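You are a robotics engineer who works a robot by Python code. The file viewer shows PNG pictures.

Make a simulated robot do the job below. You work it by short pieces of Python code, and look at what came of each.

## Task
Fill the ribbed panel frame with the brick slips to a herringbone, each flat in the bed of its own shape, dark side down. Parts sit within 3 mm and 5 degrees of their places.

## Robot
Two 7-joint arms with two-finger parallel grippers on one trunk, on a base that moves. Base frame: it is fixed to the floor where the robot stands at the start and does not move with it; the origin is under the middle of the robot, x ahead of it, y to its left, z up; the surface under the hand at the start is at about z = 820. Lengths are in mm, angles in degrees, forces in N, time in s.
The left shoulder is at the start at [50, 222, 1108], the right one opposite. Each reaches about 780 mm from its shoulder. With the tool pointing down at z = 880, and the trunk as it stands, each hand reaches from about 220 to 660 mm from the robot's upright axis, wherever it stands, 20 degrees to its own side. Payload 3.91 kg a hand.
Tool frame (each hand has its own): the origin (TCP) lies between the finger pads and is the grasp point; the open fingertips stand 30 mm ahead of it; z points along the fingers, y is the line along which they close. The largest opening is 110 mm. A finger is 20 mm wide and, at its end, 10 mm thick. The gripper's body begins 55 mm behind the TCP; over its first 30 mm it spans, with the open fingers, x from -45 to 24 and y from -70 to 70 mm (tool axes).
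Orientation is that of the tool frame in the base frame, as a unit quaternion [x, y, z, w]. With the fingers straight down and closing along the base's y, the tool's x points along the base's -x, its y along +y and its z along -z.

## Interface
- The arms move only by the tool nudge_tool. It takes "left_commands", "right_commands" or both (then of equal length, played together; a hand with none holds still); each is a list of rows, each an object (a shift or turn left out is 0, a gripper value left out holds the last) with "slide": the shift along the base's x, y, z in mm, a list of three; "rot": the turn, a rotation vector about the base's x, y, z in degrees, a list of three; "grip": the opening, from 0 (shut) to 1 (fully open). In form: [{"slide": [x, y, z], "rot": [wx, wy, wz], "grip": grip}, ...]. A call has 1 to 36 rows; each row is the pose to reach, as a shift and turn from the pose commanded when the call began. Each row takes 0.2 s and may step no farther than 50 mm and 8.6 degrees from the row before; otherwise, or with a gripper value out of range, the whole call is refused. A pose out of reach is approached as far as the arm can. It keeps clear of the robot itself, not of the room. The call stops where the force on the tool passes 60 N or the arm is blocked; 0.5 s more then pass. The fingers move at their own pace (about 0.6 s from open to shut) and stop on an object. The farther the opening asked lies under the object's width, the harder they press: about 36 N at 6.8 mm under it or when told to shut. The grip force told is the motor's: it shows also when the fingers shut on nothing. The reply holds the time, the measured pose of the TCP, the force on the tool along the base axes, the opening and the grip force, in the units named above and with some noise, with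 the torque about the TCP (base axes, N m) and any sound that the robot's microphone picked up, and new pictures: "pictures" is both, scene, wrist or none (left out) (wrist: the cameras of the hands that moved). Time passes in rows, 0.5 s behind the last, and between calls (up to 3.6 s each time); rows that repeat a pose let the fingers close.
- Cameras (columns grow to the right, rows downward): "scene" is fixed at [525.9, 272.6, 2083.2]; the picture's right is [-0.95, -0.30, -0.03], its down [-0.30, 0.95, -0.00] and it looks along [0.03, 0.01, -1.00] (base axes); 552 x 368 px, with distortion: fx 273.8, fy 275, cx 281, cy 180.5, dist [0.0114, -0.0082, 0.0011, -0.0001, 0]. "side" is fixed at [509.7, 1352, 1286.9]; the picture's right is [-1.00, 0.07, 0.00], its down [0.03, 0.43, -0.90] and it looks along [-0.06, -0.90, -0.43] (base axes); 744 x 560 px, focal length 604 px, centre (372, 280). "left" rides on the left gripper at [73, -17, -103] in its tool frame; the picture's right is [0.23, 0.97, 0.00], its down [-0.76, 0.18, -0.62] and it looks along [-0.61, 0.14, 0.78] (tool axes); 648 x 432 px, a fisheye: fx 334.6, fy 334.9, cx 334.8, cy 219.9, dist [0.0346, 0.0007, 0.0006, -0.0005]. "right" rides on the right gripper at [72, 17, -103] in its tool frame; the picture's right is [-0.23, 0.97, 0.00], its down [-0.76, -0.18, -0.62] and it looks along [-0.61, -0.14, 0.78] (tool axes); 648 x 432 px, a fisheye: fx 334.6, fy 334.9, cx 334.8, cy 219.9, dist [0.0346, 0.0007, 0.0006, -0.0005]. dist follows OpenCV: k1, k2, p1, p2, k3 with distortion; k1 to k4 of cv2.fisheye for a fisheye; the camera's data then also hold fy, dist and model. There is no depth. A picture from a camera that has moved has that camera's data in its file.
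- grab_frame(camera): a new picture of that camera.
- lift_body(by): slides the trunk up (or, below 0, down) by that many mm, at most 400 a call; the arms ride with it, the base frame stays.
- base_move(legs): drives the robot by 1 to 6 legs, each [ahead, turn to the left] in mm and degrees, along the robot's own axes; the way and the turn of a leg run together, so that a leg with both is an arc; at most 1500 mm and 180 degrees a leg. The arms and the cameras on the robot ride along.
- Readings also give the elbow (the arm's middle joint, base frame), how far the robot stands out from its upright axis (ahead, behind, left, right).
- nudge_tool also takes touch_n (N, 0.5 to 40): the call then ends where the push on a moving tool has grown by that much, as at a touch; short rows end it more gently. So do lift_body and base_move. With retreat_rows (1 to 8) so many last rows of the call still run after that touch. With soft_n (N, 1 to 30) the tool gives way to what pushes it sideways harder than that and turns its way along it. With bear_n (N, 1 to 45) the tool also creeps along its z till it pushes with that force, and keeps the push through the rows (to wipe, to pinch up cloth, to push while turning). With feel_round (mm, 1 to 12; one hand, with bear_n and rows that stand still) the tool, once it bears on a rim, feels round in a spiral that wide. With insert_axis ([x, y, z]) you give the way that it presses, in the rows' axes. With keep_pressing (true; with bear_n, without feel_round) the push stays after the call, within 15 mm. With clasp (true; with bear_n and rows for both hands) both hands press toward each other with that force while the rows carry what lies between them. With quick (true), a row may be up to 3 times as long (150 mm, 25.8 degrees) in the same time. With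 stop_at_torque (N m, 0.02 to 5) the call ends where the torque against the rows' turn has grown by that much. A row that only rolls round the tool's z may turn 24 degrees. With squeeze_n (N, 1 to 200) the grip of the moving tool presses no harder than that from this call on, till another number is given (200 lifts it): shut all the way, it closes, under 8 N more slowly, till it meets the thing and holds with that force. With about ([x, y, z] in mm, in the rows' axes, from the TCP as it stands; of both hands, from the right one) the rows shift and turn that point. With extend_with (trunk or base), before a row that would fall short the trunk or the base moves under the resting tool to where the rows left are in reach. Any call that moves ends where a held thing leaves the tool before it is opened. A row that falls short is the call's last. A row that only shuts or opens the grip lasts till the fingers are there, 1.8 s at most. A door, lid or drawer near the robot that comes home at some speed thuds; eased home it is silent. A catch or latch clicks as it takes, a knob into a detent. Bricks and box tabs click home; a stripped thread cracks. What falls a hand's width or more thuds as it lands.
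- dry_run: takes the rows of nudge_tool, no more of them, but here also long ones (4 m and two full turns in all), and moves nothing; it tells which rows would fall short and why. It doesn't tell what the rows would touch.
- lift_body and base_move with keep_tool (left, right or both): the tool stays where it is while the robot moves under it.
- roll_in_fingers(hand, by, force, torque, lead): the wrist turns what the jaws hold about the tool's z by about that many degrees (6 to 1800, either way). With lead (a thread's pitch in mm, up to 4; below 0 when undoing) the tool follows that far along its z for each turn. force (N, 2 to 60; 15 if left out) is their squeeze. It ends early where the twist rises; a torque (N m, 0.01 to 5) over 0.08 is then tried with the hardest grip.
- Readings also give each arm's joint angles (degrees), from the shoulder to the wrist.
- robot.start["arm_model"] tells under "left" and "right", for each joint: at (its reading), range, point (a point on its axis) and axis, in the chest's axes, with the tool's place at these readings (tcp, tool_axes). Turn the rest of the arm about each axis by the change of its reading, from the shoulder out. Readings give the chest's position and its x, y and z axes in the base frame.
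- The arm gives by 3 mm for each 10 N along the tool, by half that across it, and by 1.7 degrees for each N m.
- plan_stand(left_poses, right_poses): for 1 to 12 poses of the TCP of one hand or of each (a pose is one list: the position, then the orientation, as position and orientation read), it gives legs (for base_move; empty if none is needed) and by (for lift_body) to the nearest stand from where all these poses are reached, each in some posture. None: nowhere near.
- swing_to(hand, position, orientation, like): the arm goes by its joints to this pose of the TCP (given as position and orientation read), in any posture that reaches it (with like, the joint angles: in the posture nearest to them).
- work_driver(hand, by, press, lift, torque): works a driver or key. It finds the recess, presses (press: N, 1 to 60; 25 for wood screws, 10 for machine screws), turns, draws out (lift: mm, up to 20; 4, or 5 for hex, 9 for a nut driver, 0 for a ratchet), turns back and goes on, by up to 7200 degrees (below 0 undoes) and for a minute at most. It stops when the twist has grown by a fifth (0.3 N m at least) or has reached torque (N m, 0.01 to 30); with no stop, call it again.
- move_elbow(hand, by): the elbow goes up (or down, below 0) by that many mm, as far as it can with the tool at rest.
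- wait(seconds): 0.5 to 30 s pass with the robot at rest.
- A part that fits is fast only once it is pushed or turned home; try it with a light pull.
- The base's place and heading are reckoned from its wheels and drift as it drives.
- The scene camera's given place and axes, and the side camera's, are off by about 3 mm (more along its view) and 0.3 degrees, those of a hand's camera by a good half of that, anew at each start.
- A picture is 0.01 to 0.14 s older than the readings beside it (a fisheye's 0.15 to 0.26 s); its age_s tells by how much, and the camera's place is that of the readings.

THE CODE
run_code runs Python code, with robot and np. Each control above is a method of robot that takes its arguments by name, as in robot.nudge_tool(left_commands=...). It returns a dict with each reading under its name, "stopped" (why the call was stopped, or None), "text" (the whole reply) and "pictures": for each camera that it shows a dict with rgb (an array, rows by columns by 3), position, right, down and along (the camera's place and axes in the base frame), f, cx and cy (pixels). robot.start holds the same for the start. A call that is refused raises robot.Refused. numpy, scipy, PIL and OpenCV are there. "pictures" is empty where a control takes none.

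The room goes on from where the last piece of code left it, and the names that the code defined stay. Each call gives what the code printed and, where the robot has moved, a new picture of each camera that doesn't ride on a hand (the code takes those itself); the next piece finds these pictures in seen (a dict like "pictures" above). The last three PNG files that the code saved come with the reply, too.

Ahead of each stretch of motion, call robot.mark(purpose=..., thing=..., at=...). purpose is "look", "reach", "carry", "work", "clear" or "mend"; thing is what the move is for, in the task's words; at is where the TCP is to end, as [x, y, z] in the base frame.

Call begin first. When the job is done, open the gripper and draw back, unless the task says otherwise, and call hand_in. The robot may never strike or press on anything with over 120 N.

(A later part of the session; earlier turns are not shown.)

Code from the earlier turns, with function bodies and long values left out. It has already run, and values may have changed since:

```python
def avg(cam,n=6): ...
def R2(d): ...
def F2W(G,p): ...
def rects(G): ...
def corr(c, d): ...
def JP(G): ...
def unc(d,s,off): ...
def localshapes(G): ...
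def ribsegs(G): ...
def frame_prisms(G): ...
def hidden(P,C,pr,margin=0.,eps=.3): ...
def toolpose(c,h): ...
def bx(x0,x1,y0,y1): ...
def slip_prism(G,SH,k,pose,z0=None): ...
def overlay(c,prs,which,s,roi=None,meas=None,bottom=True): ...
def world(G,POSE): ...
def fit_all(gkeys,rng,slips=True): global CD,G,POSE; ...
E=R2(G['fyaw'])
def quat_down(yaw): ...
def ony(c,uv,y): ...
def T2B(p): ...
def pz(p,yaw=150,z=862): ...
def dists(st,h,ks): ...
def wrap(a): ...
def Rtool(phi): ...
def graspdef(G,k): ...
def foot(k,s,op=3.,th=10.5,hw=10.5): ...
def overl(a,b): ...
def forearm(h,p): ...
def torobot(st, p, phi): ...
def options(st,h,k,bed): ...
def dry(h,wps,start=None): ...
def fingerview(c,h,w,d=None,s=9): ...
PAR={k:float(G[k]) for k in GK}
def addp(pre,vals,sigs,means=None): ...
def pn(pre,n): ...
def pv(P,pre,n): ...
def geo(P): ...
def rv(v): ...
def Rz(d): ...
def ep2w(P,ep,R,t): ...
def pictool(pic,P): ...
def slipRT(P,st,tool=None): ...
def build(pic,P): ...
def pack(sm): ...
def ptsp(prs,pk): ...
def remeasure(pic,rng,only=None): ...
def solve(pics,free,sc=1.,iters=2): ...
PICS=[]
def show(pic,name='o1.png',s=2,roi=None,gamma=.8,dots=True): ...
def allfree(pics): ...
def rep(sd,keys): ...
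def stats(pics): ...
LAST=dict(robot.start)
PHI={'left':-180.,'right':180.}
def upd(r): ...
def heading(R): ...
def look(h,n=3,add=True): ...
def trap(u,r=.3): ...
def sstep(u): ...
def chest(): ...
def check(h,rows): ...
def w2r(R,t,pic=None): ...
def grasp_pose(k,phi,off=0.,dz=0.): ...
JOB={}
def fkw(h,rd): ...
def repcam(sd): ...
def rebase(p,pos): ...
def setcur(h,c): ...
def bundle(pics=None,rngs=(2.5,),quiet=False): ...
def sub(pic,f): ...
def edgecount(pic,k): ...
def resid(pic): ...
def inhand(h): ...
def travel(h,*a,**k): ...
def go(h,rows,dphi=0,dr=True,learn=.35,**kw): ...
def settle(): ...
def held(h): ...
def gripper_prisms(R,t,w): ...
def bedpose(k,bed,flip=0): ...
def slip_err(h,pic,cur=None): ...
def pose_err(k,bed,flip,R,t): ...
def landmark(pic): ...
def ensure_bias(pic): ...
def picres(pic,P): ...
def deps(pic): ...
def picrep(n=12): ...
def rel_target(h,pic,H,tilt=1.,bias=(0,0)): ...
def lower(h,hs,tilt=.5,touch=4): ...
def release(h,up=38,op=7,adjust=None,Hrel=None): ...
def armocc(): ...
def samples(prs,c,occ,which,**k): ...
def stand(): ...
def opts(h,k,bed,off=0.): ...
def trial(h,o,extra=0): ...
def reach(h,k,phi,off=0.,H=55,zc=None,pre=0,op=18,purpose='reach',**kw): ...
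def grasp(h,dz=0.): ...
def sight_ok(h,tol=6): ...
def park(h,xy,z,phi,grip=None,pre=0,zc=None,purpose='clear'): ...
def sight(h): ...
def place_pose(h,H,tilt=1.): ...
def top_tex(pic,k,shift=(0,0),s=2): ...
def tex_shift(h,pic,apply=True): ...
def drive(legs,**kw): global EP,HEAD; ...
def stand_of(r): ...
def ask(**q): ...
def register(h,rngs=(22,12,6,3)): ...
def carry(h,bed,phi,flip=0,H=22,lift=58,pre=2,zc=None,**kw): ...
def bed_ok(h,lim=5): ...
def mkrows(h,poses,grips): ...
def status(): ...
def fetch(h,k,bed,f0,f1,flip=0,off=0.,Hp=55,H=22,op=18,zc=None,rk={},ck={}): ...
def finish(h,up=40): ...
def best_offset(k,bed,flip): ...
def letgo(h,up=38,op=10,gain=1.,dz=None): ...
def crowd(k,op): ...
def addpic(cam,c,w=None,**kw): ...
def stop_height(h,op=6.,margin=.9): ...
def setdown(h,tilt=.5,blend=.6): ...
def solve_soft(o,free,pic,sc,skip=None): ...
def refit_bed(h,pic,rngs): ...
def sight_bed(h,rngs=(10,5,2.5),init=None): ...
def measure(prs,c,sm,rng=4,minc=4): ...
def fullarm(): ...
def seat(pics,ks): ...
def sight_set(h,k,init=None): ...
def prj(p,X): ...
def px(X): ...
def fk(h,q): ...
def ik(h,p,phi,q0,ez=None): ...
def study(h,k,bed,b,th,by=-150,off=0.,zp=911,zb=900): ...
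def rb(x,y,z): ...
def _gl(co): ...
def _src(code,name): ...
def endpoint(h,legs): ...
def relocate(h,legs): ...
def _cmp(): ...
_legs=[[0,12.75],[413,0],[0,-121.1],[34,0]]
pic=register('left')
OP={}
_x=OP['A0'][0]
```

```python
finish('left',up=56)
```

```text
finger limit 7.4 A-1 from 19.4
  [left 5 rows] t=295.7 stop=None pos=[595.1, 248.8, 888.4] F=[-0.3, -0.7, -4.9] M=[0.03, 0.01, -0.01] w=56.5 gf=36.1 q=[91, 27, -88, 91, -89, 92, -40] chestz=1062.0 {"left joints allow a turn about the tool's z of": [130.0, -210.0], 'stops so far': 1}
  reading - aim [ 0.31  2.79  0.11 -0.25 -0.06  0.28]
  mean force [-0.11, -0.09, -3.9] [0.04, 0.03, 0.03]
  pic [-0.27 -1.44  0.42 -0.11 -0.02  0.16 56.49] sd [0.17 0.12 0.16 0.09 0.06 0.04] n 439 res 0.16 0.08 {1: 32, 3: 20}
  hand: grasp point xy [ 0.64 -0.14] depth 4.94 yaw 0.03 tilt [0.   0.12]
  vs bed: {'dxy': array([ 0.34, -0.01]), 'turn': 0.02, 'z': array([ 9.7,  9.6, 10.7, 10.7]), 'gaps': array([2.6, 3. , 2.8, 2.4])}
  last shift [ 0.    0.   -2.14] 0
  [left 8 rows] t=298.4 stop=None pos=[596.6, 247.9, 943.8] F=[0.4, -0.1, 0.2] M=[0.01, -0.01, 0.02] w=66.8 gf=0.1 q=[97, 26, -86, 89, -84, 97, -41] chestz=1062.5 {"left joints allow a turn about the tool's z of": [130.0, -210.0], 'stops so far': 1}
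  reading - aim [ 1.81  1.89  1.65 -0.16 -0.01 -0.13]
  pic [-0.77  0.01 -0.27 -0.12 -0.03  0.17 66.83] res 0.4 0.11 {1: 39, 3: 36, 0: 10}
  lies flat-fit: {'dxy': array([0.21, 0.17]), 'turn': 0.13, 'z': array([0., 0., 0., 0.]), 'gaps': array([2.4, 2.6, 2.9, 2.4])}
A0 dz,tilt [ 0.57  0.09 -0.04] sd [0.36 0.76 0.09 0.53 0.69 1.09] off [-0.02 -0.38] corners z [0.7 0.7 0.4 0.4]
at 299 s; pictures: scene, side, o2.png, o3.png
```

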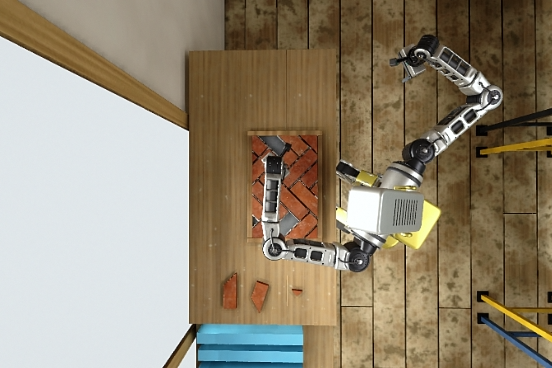

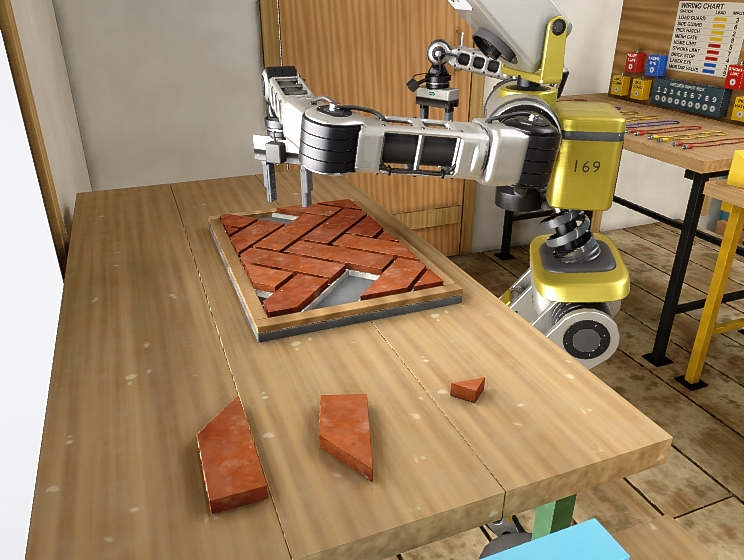

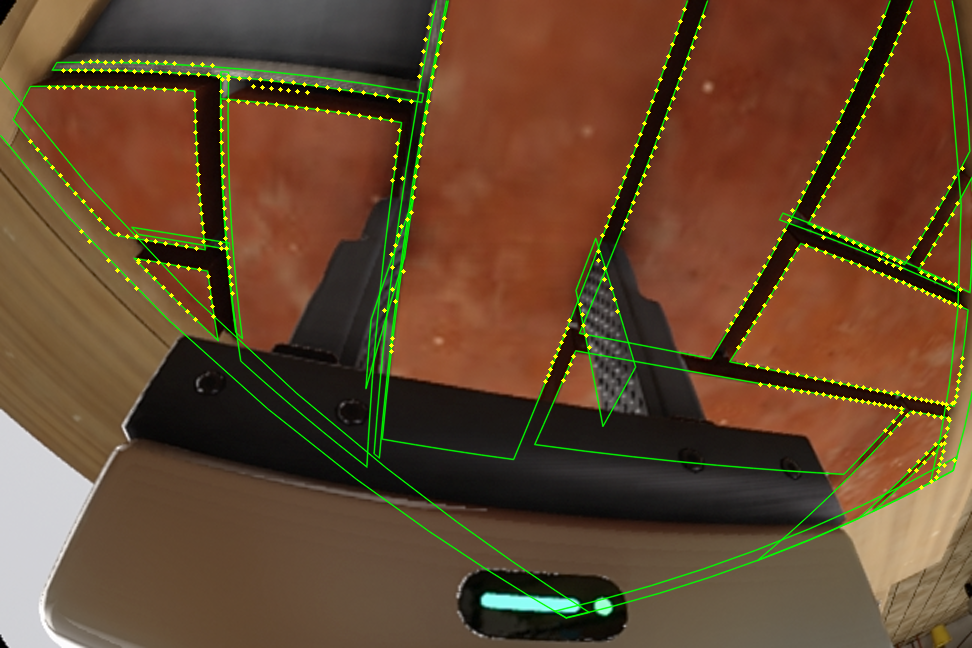

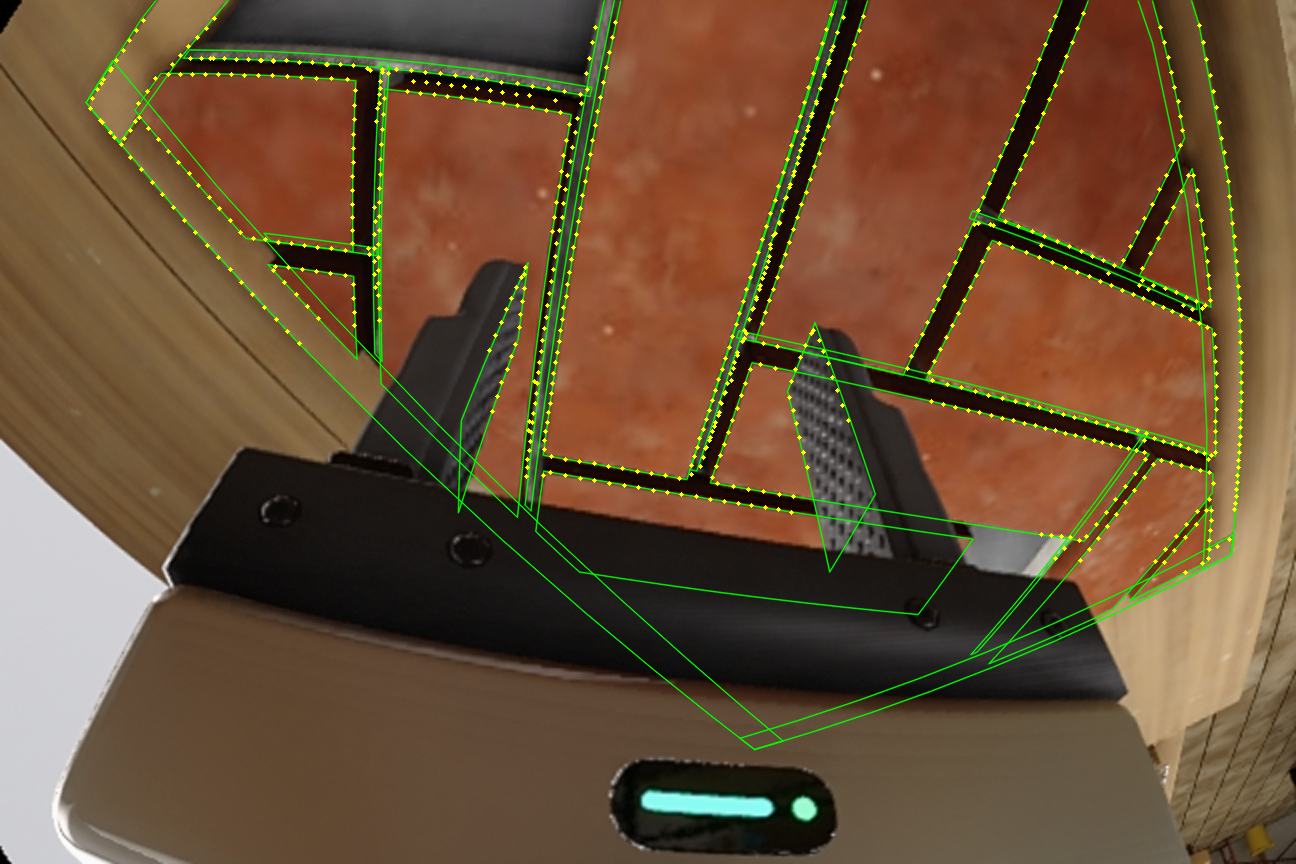

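```python
_o=opts('left','C0','C0');_x=_o[1];print(trial('left',_x))
fetch('left','C0','C0',_x['f0'],_x['f1'],Hp=64);print(LAST['left_elbow']);tex_shift('left',JOB['left']['bpic'],apply=False)
```

```text
left C0 -> C0 dist [560, 274] robot frame [array([360., 689.]), array([312., 304.])] now -117
    flip 0 phi 108 -> -117  roll 81 -> -65  total 449
    flip 0 phi -72 -> 63  roll -99 -> 115  total 180
(19, 'every row is in reach')
  [left 20 rows] t=303.1 stop=None pos=[623.2, 855.7, 925.3] F=[0.2, 0.2, -0.1] M=[0.03, 0.0, 0.0] w=74.8 gf=0.1 q=[95, 76, -83, 40, -98, 99, -94] chestz=1064.0 {"left joints allow a turn about the tool's z of": [70.0, -260.0], 'stops so far': 1}
  reading - aim [ 0.48  1.78 -0.35 -0.25  0.04  0.12]
  slip C0 moved by [ 0.87  0.96 -0.75] pic [ 0.26  0.35  1.66  0.08  0.04  0.   74.77] edges {0: 23, 1: 11, 2: 32, 3: 12} res 0.37 with ['D0', 'C0', 'C-2']
  [left 7 rows] t=305.7 stop=None pos=[623.0, 853.6, 860.4] F=[0.1, -0.3, 0.1] M=[-0.01, 0.01, -0.01] w=56.5 gf=35.6 q=[84, 77, -84, 43, -90, 89, -94] chestz=1064.0 {'left_mean force': [0.12, 0.19, 0.1], 'right_mean force': [0.06, 0.16, 0.12], "left joints allow a turn about the tool's z of": [70.0, -260.0], 'stops so far': 1}
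  reading - aim [ 0.09 -0.33  0.25 -0.02  0.11 -0.19]
  width 56.5 of 56.7 force 35.6
  expected: grasp point xy [-1.06  0.47] depth 5.49 yaw 0.21 tilt [ 0.15 -0.03]
  seen:     grasp point xy [-1.1  -0.58] depth 6.52 yaw 0.44 tilt [ 0.1  -0.45] {0: 11, 2: 31, 3: 23} 0.15 w 56.44
  [left 25 rows] t=311.1 stop=None pos=[488.6, 493.5, 897.8] F=[-0.4, -1.0, -3.4] M=[-0.03, 0.02, 0.02] w=56.5 gf=35.9 q=[82, 81, -76, 132, -87, 95, 127] chestz=1065.7 {"left joints allow a turn about the tool's z of": [290.0, -40.0], 'stops so far': 1}
  reading - aim [-0.46  2.17 -1.21 -0.04 -0.16 -0.06]
  pic [-0.44  0.7   1.41  0.02 -0.1   0.11 56.64] sd [0.24 0.12 0.26 0.09 0.1  0.05] n 349 res 0.18 0.19 {0: 12, 2: 32, 3: 39}
  hand: grasp point xy [-0.4 -0.5] depth 6.50 yaw 0.43 tilt [ 0.38 -0.48]
  vs bed: {'dxy': array([-0.6 ,  3.62]), 'turn': 0.03, 'z': array([22.8, 22. , 21.7, 23. ]), 'gaps': array([ 0.5,  5.6,  4.9, -2.2])}
[341.5, 740.3, 1062.7]
  texture: shift 0.84 match 0.96
at 312 s; pictures: scene, side, o1.png, o2.png
```

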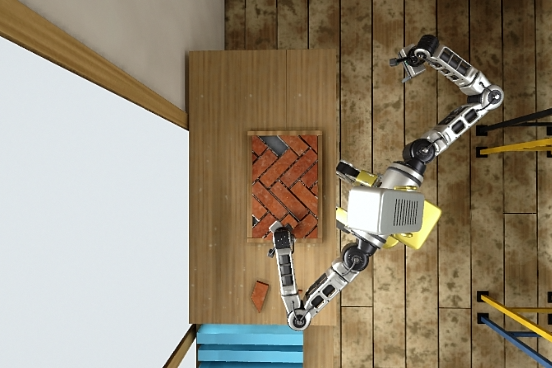

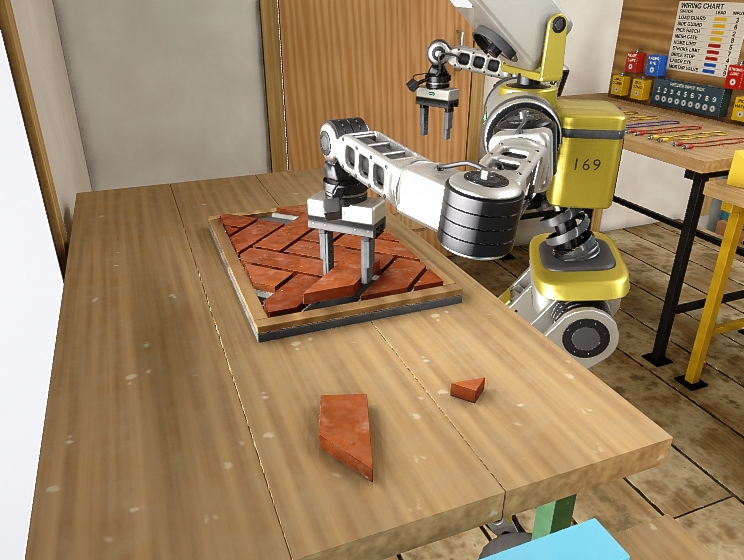

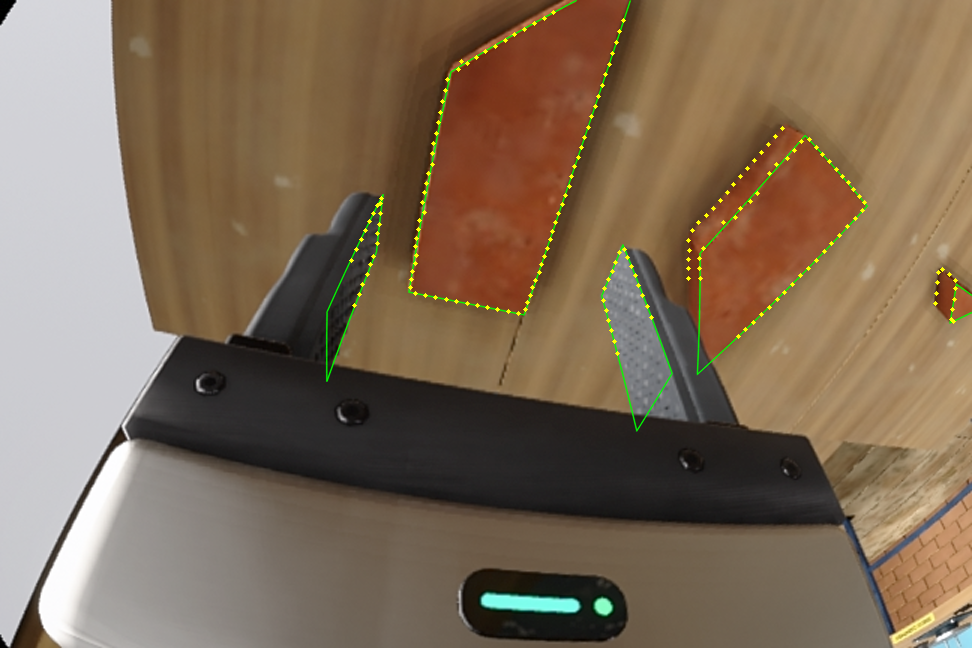

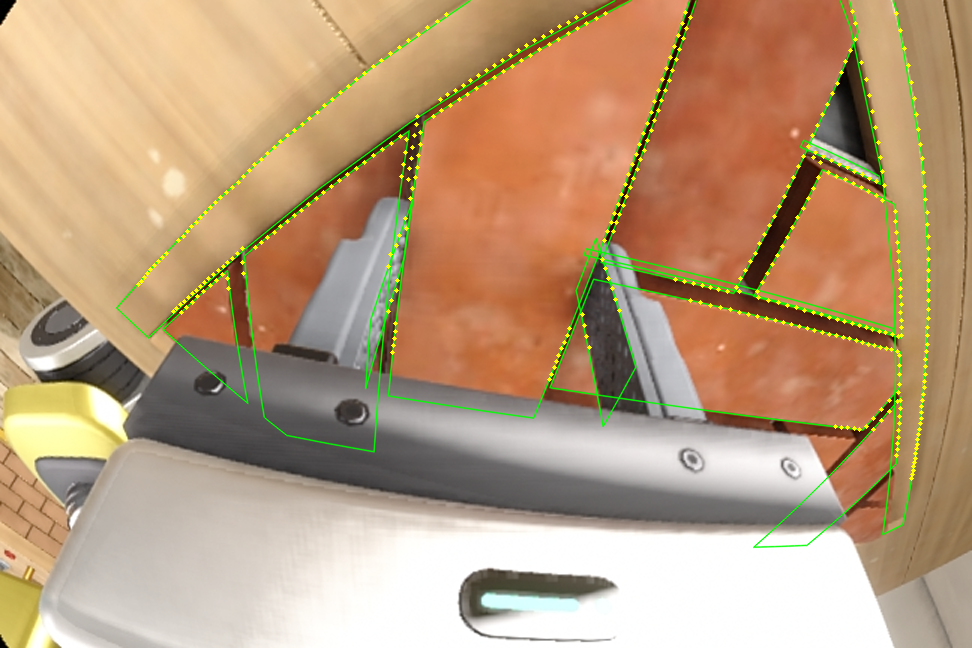

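```python
pic=setdown('left');show(pic,'o2.png',2);bed_ok('left',2.6);tex_shift('left',pic,apply=False);print(JOB['left']['Hs'])
```

```text
finger limit 9.3 C1 from 22.4
  [left 5 rows] t=312.9 stop=None pos=[490.7, 489.9, 886.3] F=[0.8, 0.2, -2.9] M=[0.01, 0.0, 0.01] w=56.5 gf=36.1 q=[80, 81, -77, 132, -89, 93, 127] chestz=1065.7 {"left joints allow a turn about the tool's z of": [300.0, -40.0], 'stops so far': 1}
  reading - aim [ 1.28  0.35  0.04  0.19 -0.17 -0.08]
  mean force [0.02, -0.28, -2.14] [-0.01, 0.0, -0.03]
  pic [-0.87  2.53  0.81 -0.   -0.08 -0.   56.62] sd [0.18 0.1  0.22 0.09 0.09 0.05] n 349 res 0.16 0.35 {0: 11, 2: 32, 3: 39}
  hand: grasp point xy [-0.37 -0.3 ] depth 7.07 yaw 0.45 tilt [ 0.59 -0.62]
  vs bed: {'dxy': array([0.87, 1.83]), 'turn': -0.07, 'z': array([11.1, 10.1,  9.8, 11.3]), 'gaps': array([ 2.6,  4.7,  2.7, -0. ])}
  texture: shift 0.54 match 0.96
9.266616551912307
at 313 s; pictures: scene, side, o2.png
```

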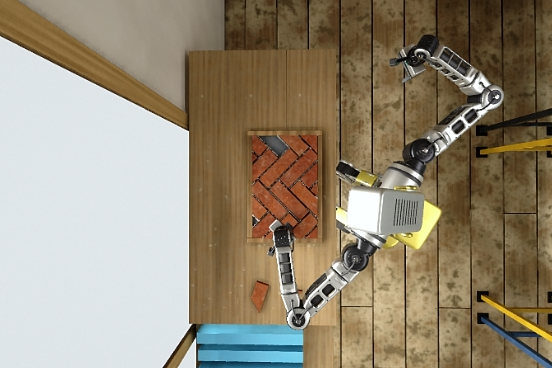

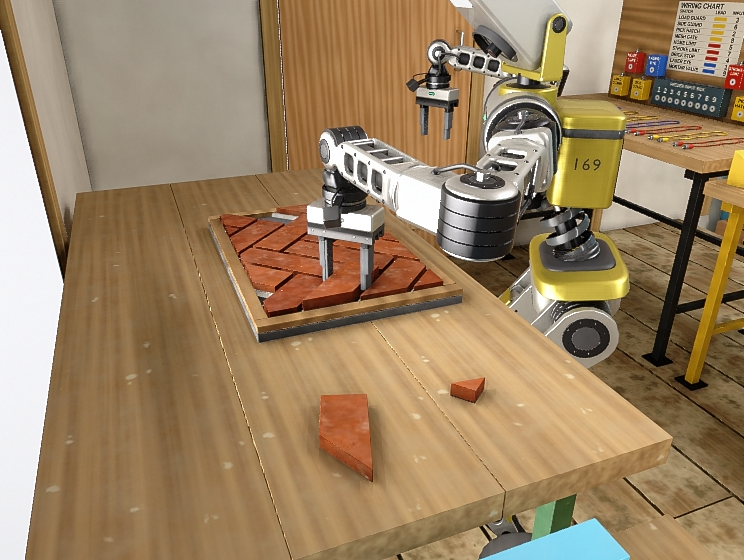

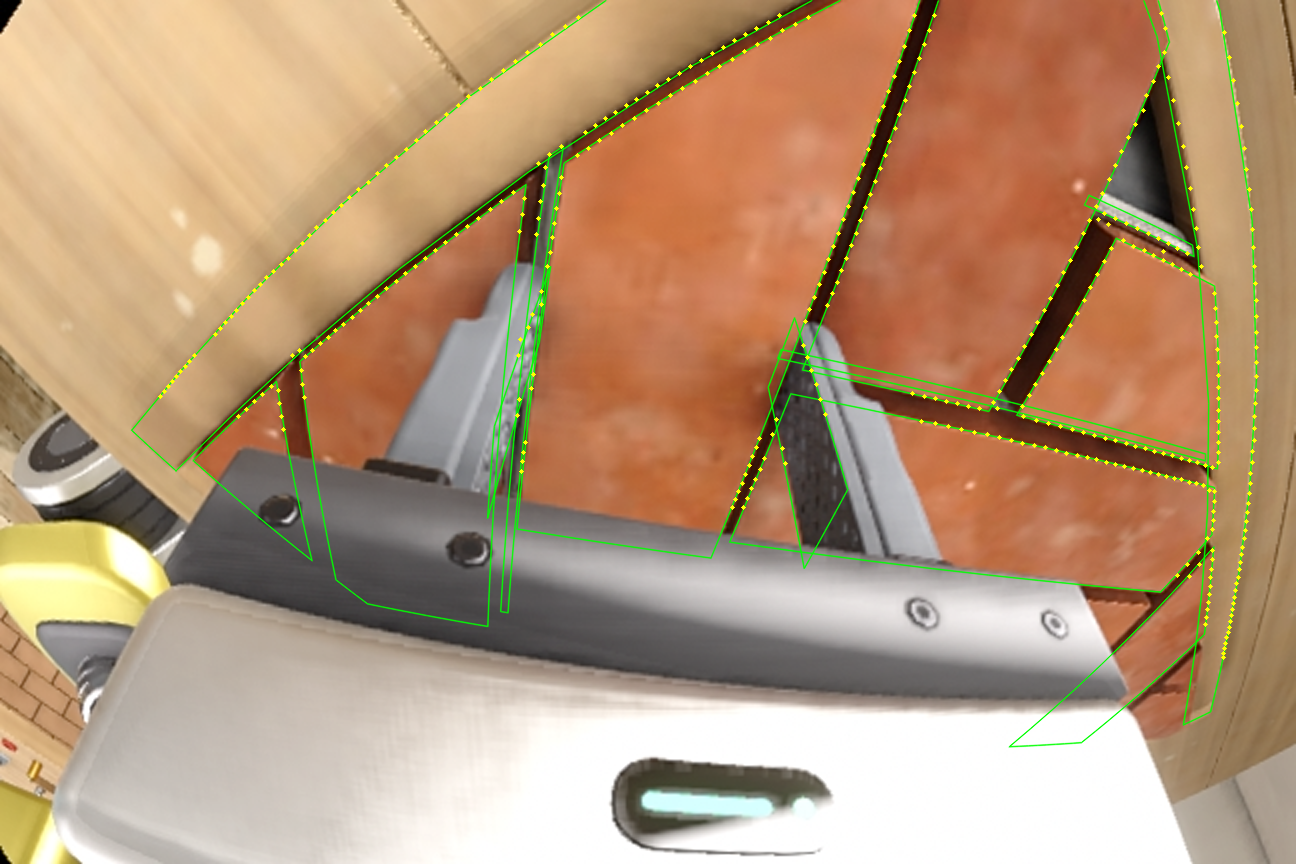

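```python
pic=letgo('left',up=48,gain=1.25);show(pic,'o3.png',2)
```

```text
last shift [-1.05 -2.31 -0.45] 0
  [left 8 rows] t=315.5 stop=None pos=[489.2, 484.8, 933.9] F=[-0.3, -0.2, -0.3] M=[-0.01, -0.03, 0.0] w=66.5 gf=0.0 q=[86, 79, -72, 131, -82, 101, 129] chestz=1065.7 {"left joints allow a turn about the tool's z of": [300.0, -40.0], 'stops so far': 1}
  reading - aim [ 0.83 -2.44  0.09  0.13 -0.07 -0.18]
  pic [ 0.4   3.19  0.58  0.    0.03 -0.07 66.49] res 0.32 0.33 {0: 24, 2: 34, 3: 11, 1: 11}
  lies flat-fit: {'dxy': array([-0.25, -0.43]), 'turn': -0.6, 'z': array([0., 0., 0., 0.]), 'gaps': array([2. , 2. , 1.8, 1.8])}
C0 dz,tilt [ 0.79  0.38 -0.67] sd [0.23 0.36 0.15 0.47 0.72 1.06] off [-0.14 -0.29] corners z [ 1.  -0.2  0.2  2. ]
at 316 s; pictures: scene, side, o3.png
```

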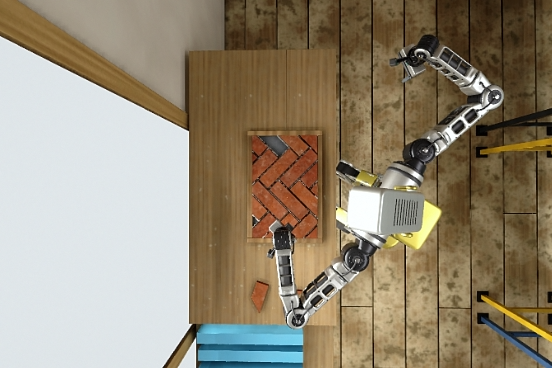

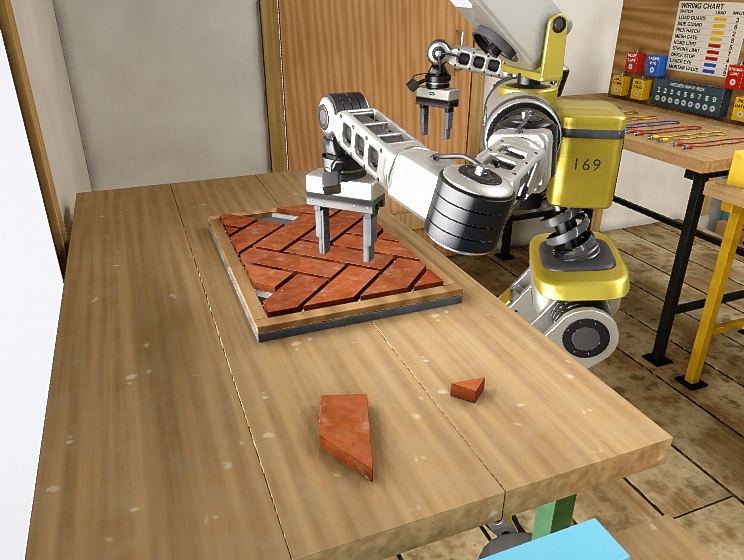

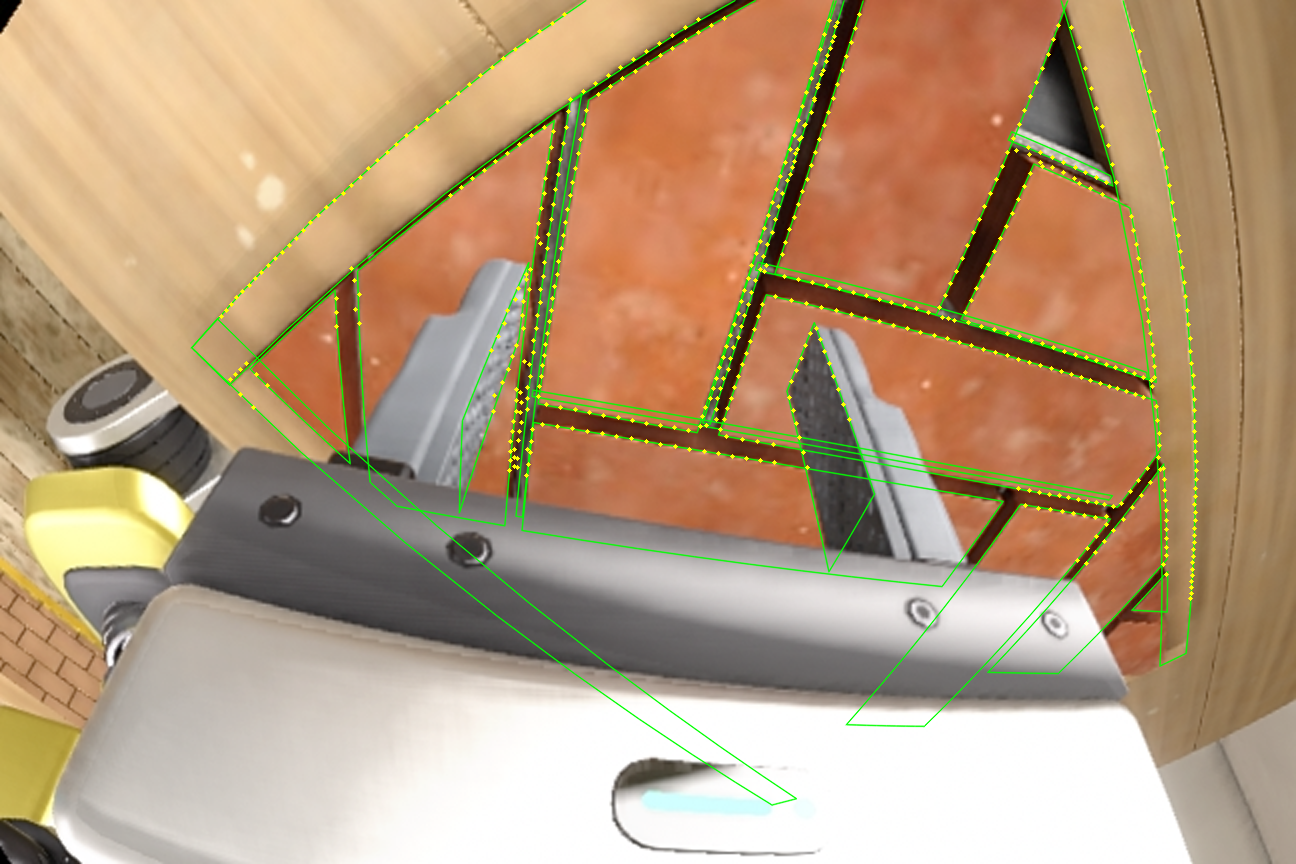

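```python
_o=opts('left','D0','D-1');_x=_o[1];print(trial('left',_x))
fetch('left','D0','D-1',_x['f0'],_x['f1'],Hp=60);print(LAST['left_elbow']);tex_shift('left',JOB['left']['bpic'],apply=False)
```

```text
left D0 -> D-1 dist [446, 536] robot frame [array([248., 622.]), array([540.,   2.])] now 63
    flip 0 phi -91 -> -207  roll -104 -> -148  total 271
    flip 0 phi 89 -> -27  roll 76 -> 32  total 142
(19, 'every row is in reach')
  [left 11 rows] t=318.8 stop=None pos=[496.8, 814.8, 923.1] F=[0.2, 0.1, -0.2] M=[0.0, -0.02, 0.01] w=74.5 gf=0.0 q=[82, 107, -76, 89, -88, 97, 85] chestz=1063.9 {"left joints allow a turn about the tool's z of": [250.0, -80.0], 'stops so far': 1}
  reading - aim [-0.31 -0.5   1.46  0.16  0.    0.1 ]
  slip D0 moved by [ 0.32 -3.12  0.11] pic [ 0.5  -0.43  0.31  0.01 -0.   -0.   74.8 ] edges {0: 27, 1: 11, 2: 16, 3: 15} res 0.19 with ['D0', 'C-2']
  [left 7 rows] t=321.5 stop=None pos=[497.1, 814.3, 862.1] F=[0.4, -0.4, 0.1] M=[-0.03, 0.04, 0.02] w=56.6 gf=35.1 q=[78, 108, -85, 90, -87, 84, 85] chestz=1063.9 {'left_mean force': [0.26, 0.22, 0.25], 'right_mean force': [0.0, -0.27, -0.07], "left joints allow a turn about the tool's z of": [250.0, -80.0], 'stops so far': 1}
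  reading - aim [ 0.01  1.1   1.36  0.17 -0.    0.01]
  width 56.6 of 56.7 force 35.1
  expected: grasp point xy [-1.45  0.16] depth 5.14 yaw 0.04 tilt [ 0.03 -0.03]
  seen:     grasp point xy [-1.6   0.02] depth 5.68 yaw 0.14 tilt [-0.24 -0.08] {0: 22, 2: 11, 3: 29} 0.35 w 56.76
  [left 24 rows] t=326.6 stop=None pos=[645.6, 142.5, 900.4] F=[-0.7, -0.2, -2.6] M=[0.0, -0.01, 0.0] w=56.6 gf=35.5 q=[89, 2, -83, 54, -95, 96, 38] chestz=1067.3 {"left joints allow a turn about the tool's z of": [210.0, -130.0], 'stops so far': 1}
  reading - aim [ 1.04 -2.91  0.56  0.36  0.03 -0.1 ]
  pic [ 1.44  1.57  0.81 -0.07 -0.08  0.18 56.66] sd [0.21 0.16 0.25 0.1  0.13 0.06] n 272 res 0.16 0.18 {0: 22, 3: 31, 2: 6}
  hand: grasp point xy [-1.94  0.15] depth 5.30 yaw -0.02 tilt [-0.18 -0.25]
  vs bed: {'dxy': array([ 2.06, -0.8 ]), 'turn': -0.12, 'z': array([23. , 22.9, 23. , 23.1]), 'gaps': array([ 2.4,  4.8,  2.9, -0.1])}
[505.3, 392.8, 1066.8]
  texture: shift 0.57 match 0.93
at 327 s; pictures: scene, side, o1.png, o2.png
```

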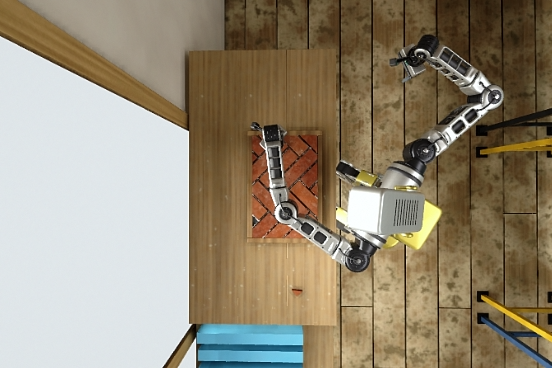

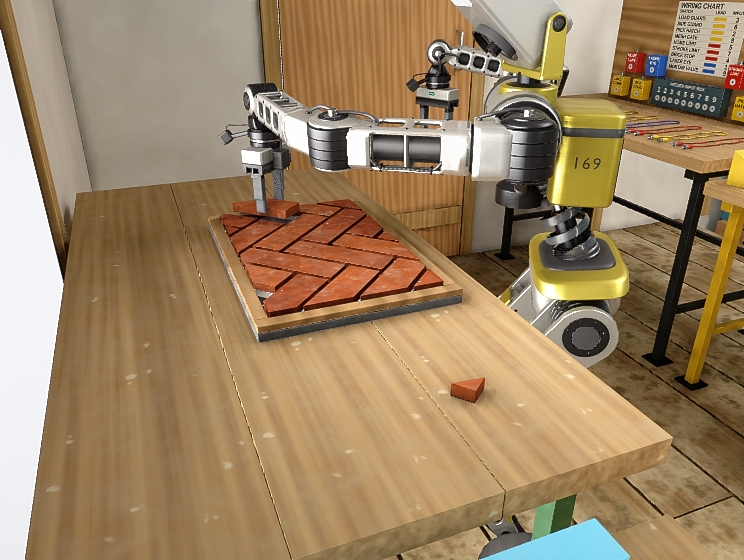

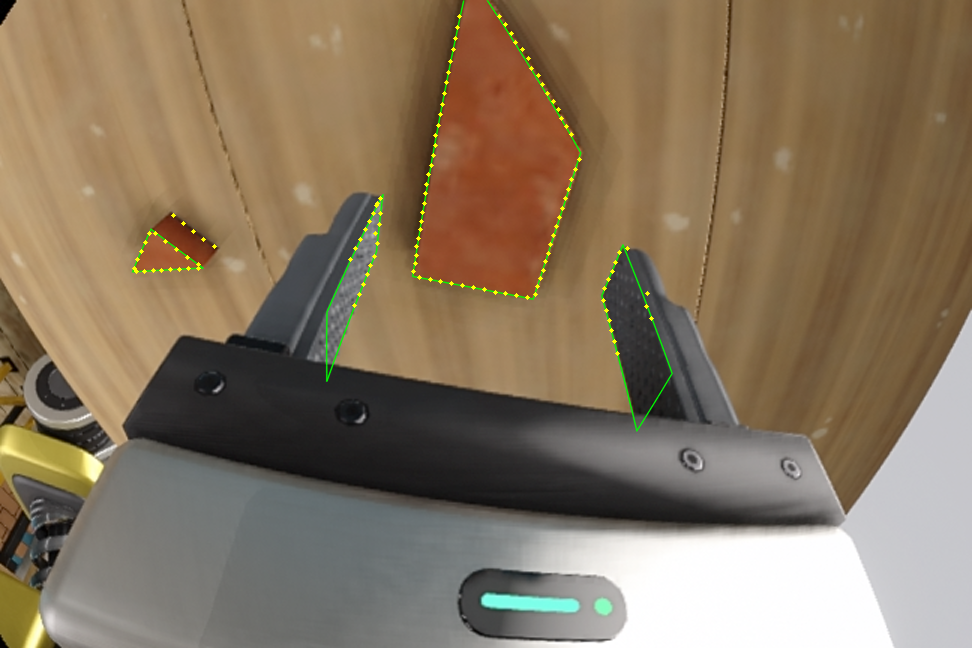

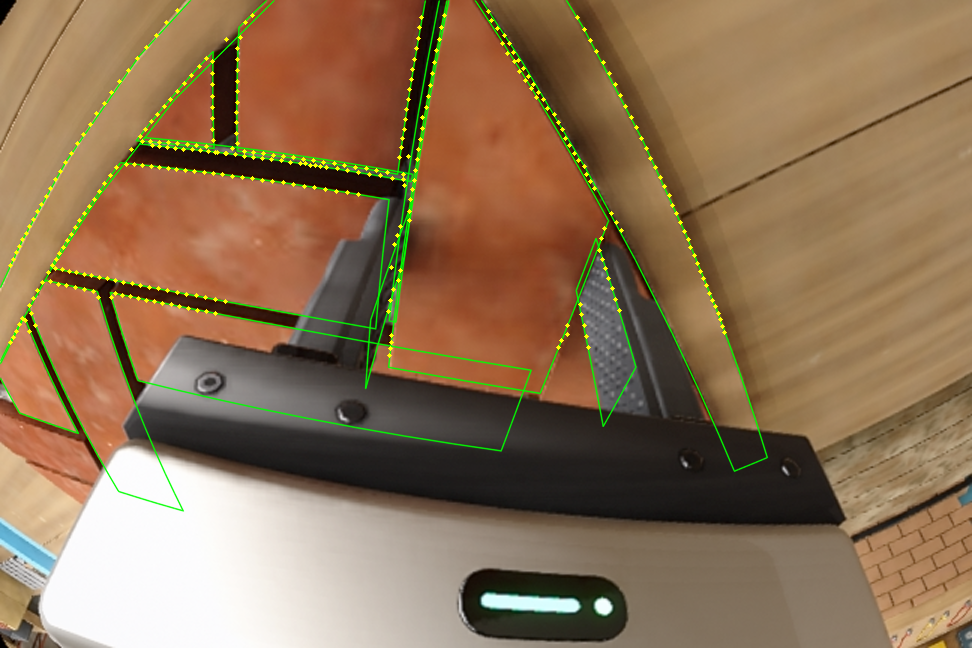

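```python
pic=setdown('left');show(pic,'o2.png',2);bed_ok('left',2.6);tex_shift('left',pic,apply=False);print(JOB['left']['Hs'])
```

```text
finger limit 8.1 A-1 from 23.0
  [left 5 rows] t=328.4 stop=None pos=[643.2, 146.5, 886.4] F=[-2.1, -0.2, 1.6] M=[0.01, 0.03, -0.04] w=56.6 gf=36.0 q=[88, 3, -83, 56, -96, 94, 39] chestz=1067.4 {"left joints allow a turn about the tool's z of": [210.0, -130.0], 'stops so far': 1}
  reading - aim [ 0.04  2.37  0.47 -0.04  0.27 -0.42]
  mean force [-2.48, -0.14, 1.83] [-0.08, 0.06, -0.08]
  pic [ 0.44 -0.88  0.64 -0.16  0.02  0.14 56.67] sd [0.17 0.11 0.24 0.09 0.13 0.06] n 260 res 0.13 0.16 {0: 21, 3: 47, 2: 10}
  hand: grasp point xy [-2.19  0.07] depth 5.63 yaw 0.11 tilt [-0.04  0.03]
  vs bed: {'dxy': array([-1.62,  0.66]), 'turn': -0.06, 'z': array([8.7, 9.4, 9.5, 9.1]), 'gaps': array([2.8, 0.9, 2.5, 2.5])}
  texture: shift 0.16 match 0.93
8.076032025986137
at 329 s; pictures: scene, side, o2.png
```

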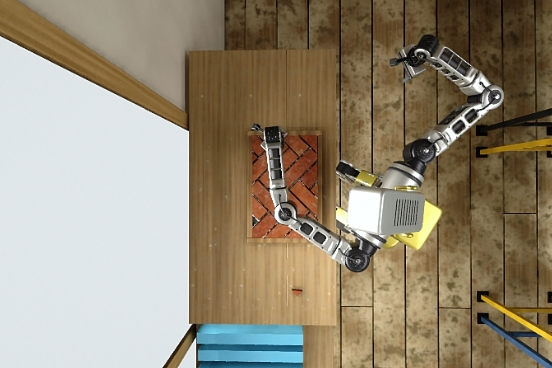

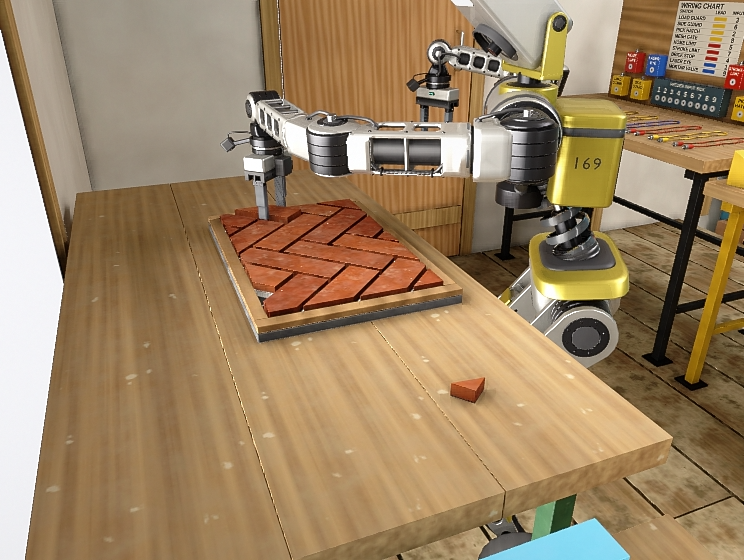

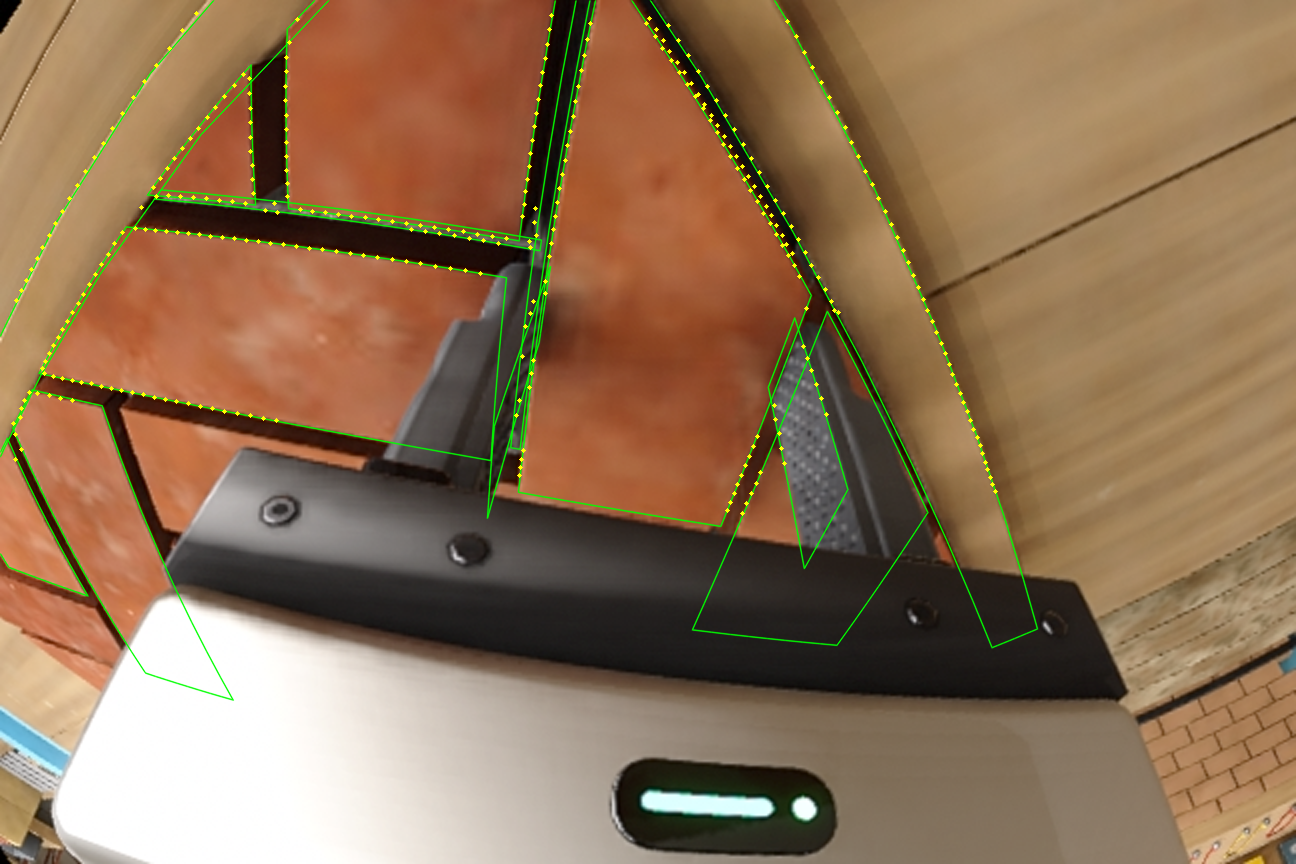

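```python
pic=letgo('left',up=44,gain=.7,dz=1.0);show(pic,'o3.png',2)
```

```text
last shift [ 1.14 -0.44  1.  ] 0
  [left 8 rows] t=330.8 stop=None pos=[643.6, 144.7, 928.9] F=[0.4, -0.6, 0.0] M=[0.03, -0.01, 0.01] w=66.4 gf=0.1 q=[92, 2, -81, 54, -94, 98, 38] chestz=1067.3 {"left joints allow a turn about the tool's z of": [210.0, -130.0], 'stops so far': 1}
  reading - aim [-0.7   1.01 -2.03  0.13 -0.    0.17]
  pic [ 1.89  0.31  1.64  0.05 -0.02  0.2  66.59] res 0.23 0.29 {0: 29, 2: 16, 3: 16, 1: 12}
  lies flat-fit: {'dxy': array([0.73, 0.01]), 'turn': -0.09, 'z': array([0., 0., 0., 0.]), 'gaps': array([2.3, 3.3, 3. , 1.1])}
D0 dz,tilt [1.21 0.23 0.02] sd [0.51 0.22 0.14 0.69 1.11 1.05] off [ 1.44 -0.24] corners z [1.1 1.4 1.2 1. ]
at 331 s; pictures: scene, side, o3.png
```

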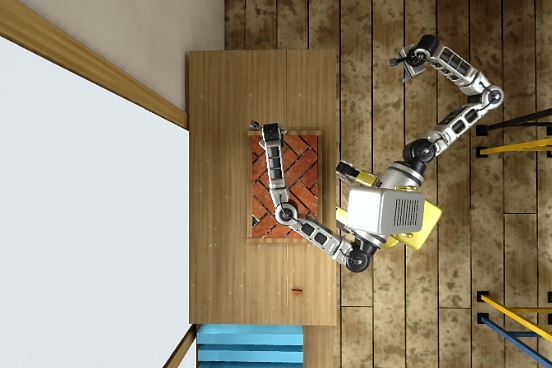

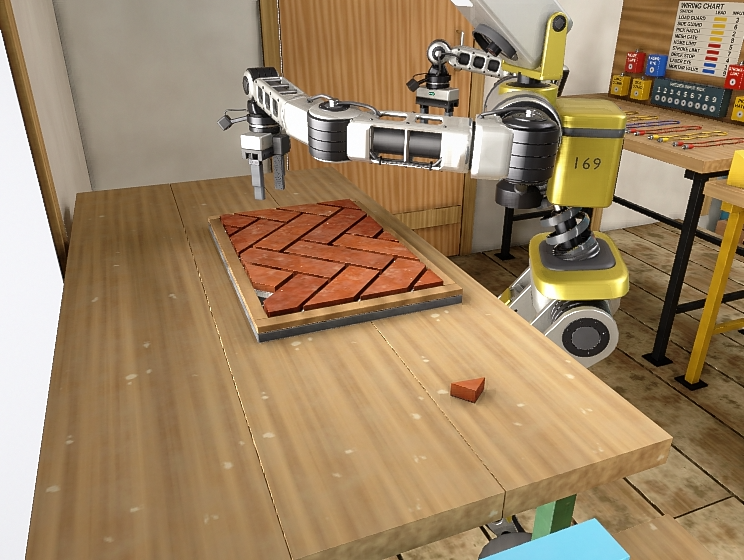

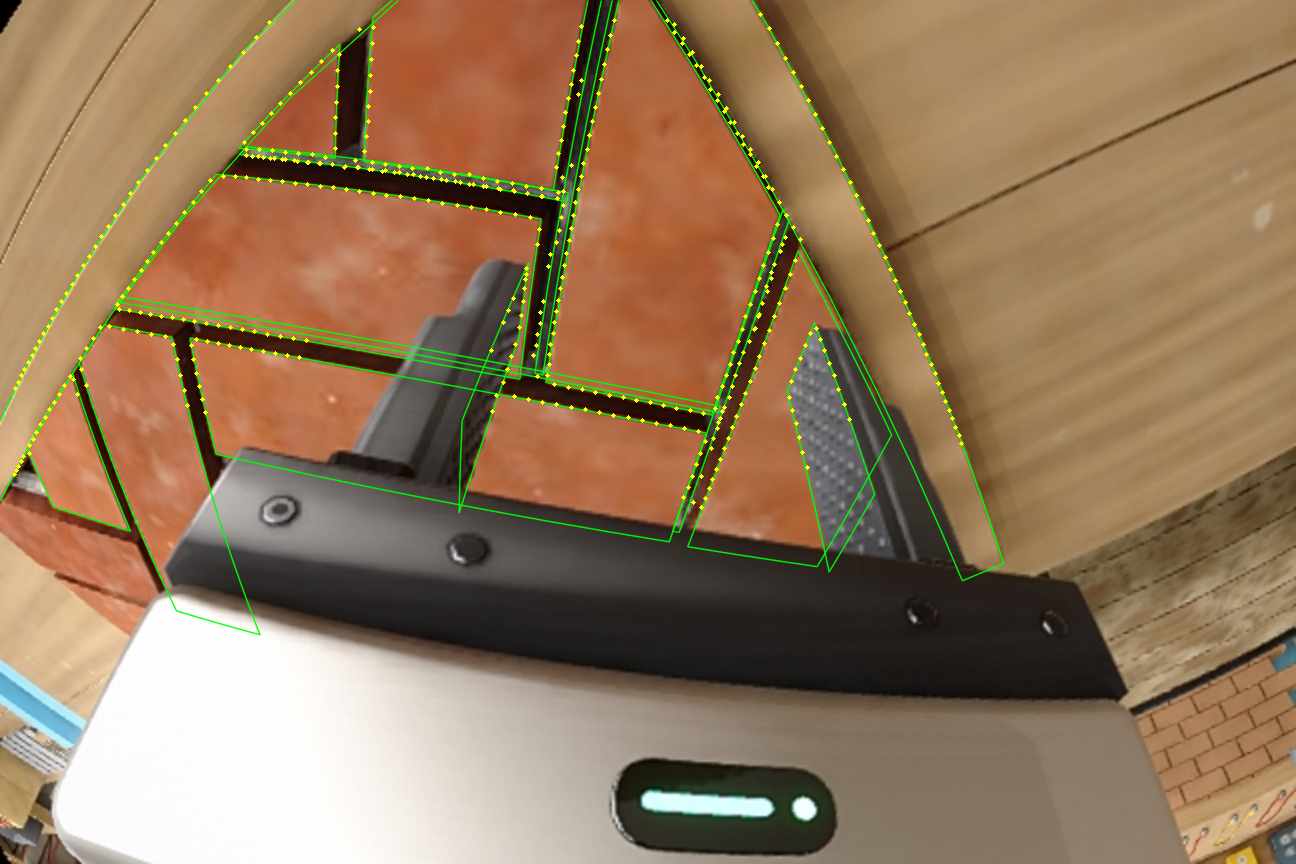

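```python
ps=addpic('side',avg('side',4),s=1.,occ=fullarm()); bundle(); seat([p for p in PICS if not p.get('skip')],['D0','C0','A0','D-2']); show(ps,'o2.png',5.5,(195,190,475,350),dots=False)
_o=opts('left','C-2','C-2');_x=_o[0];print(trial('left',_x,extra=4))
```

```text
{'fx': (538.53, 0.31), 'fy': (303.25, 0.31), 'fyaw': (17.72, 0.04), 'h1': (147.29, 0.08), 'h2': (229.62, 0.12), 'rw': (21.59, 0.02), 'zt': (819.61, 0.16), 'zb': (835.6, 0.16), 'zr': (842.4, 0.16), 'zm': (844.86, 0.16), 'W': (64.99, 0.03), 'L': (201.81, 0.1), 'tr': (2.83, 0.03), 'g': (4.14, 0.01), 'g2': (1.48, 0.04), 'T': (17.81, 0.06), 'o1': (75.19, 0.04), 'o2': (12.13, 0.03)}
scene [ 0.6   0.99  4.   -0.07  0.22  0.06] [2.54, 2.27, 1.21, 0.1, 0.12, 0.05]
side [ 1.78  2.58 -2.5  -0.12  0.1   0.04] [0.8, 0.31, 0.68, 0.01, 0.04, 0.02]
left [ 0.82  0.64 -3.03 -0.25  0.18  0.  ] [0.09, 0.13, 0.14, 0.04, 0.03, 0.04]
right [-0.41 -0.31 -0.27 -0.08  0.06 -0.17] [0.08, 0.12, 0.13, 0.03, 0.03, 0.03]
D0 dz,tilt [ 0.7  -0.19  0.35] sd [0.36 0.2  0.13 0.37 0.81 0.58] off [ 1.04 -0.16] corners z [0.3 0.8 1.1 0.8]
C0 dz,tilt [ 0.32 -0.14 -0.37] sd [0.18 0.27 0.13 0.3  0.45 0.69] off [-0.1 -0.4] corners z [0.1 0.1 0.4 0.6]
A0 dz,tilt [0.17 0.11 0.09] sd [0.14 0.19 0.07 0.21 0.21 0.34] off [ 0.29 -0.32] corners z [0.2 0.3 0.1 0. ]
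D-2 dz,tilt [-0.05 -0.33 -0.04] sd [0.06 0.08 0.12 0.09 0.2  0.18] off [ 0.63 -0.5 ] corners z [-0.2 -0.3 -0.   0.2  0.2]
left C-2 -> C-2 dist [308, 407] robot frame [array([107., 525.]), array([437., 347.])] now -26
    flip 0 phi 12 -> 108  roll -1 -> 145  total 134
    flip 0 phi 192 -> -72  roll 179 -> -35  total 483
(19, 'every row is in reach')
at 331 s; pictures: scene, side, o2.png
```

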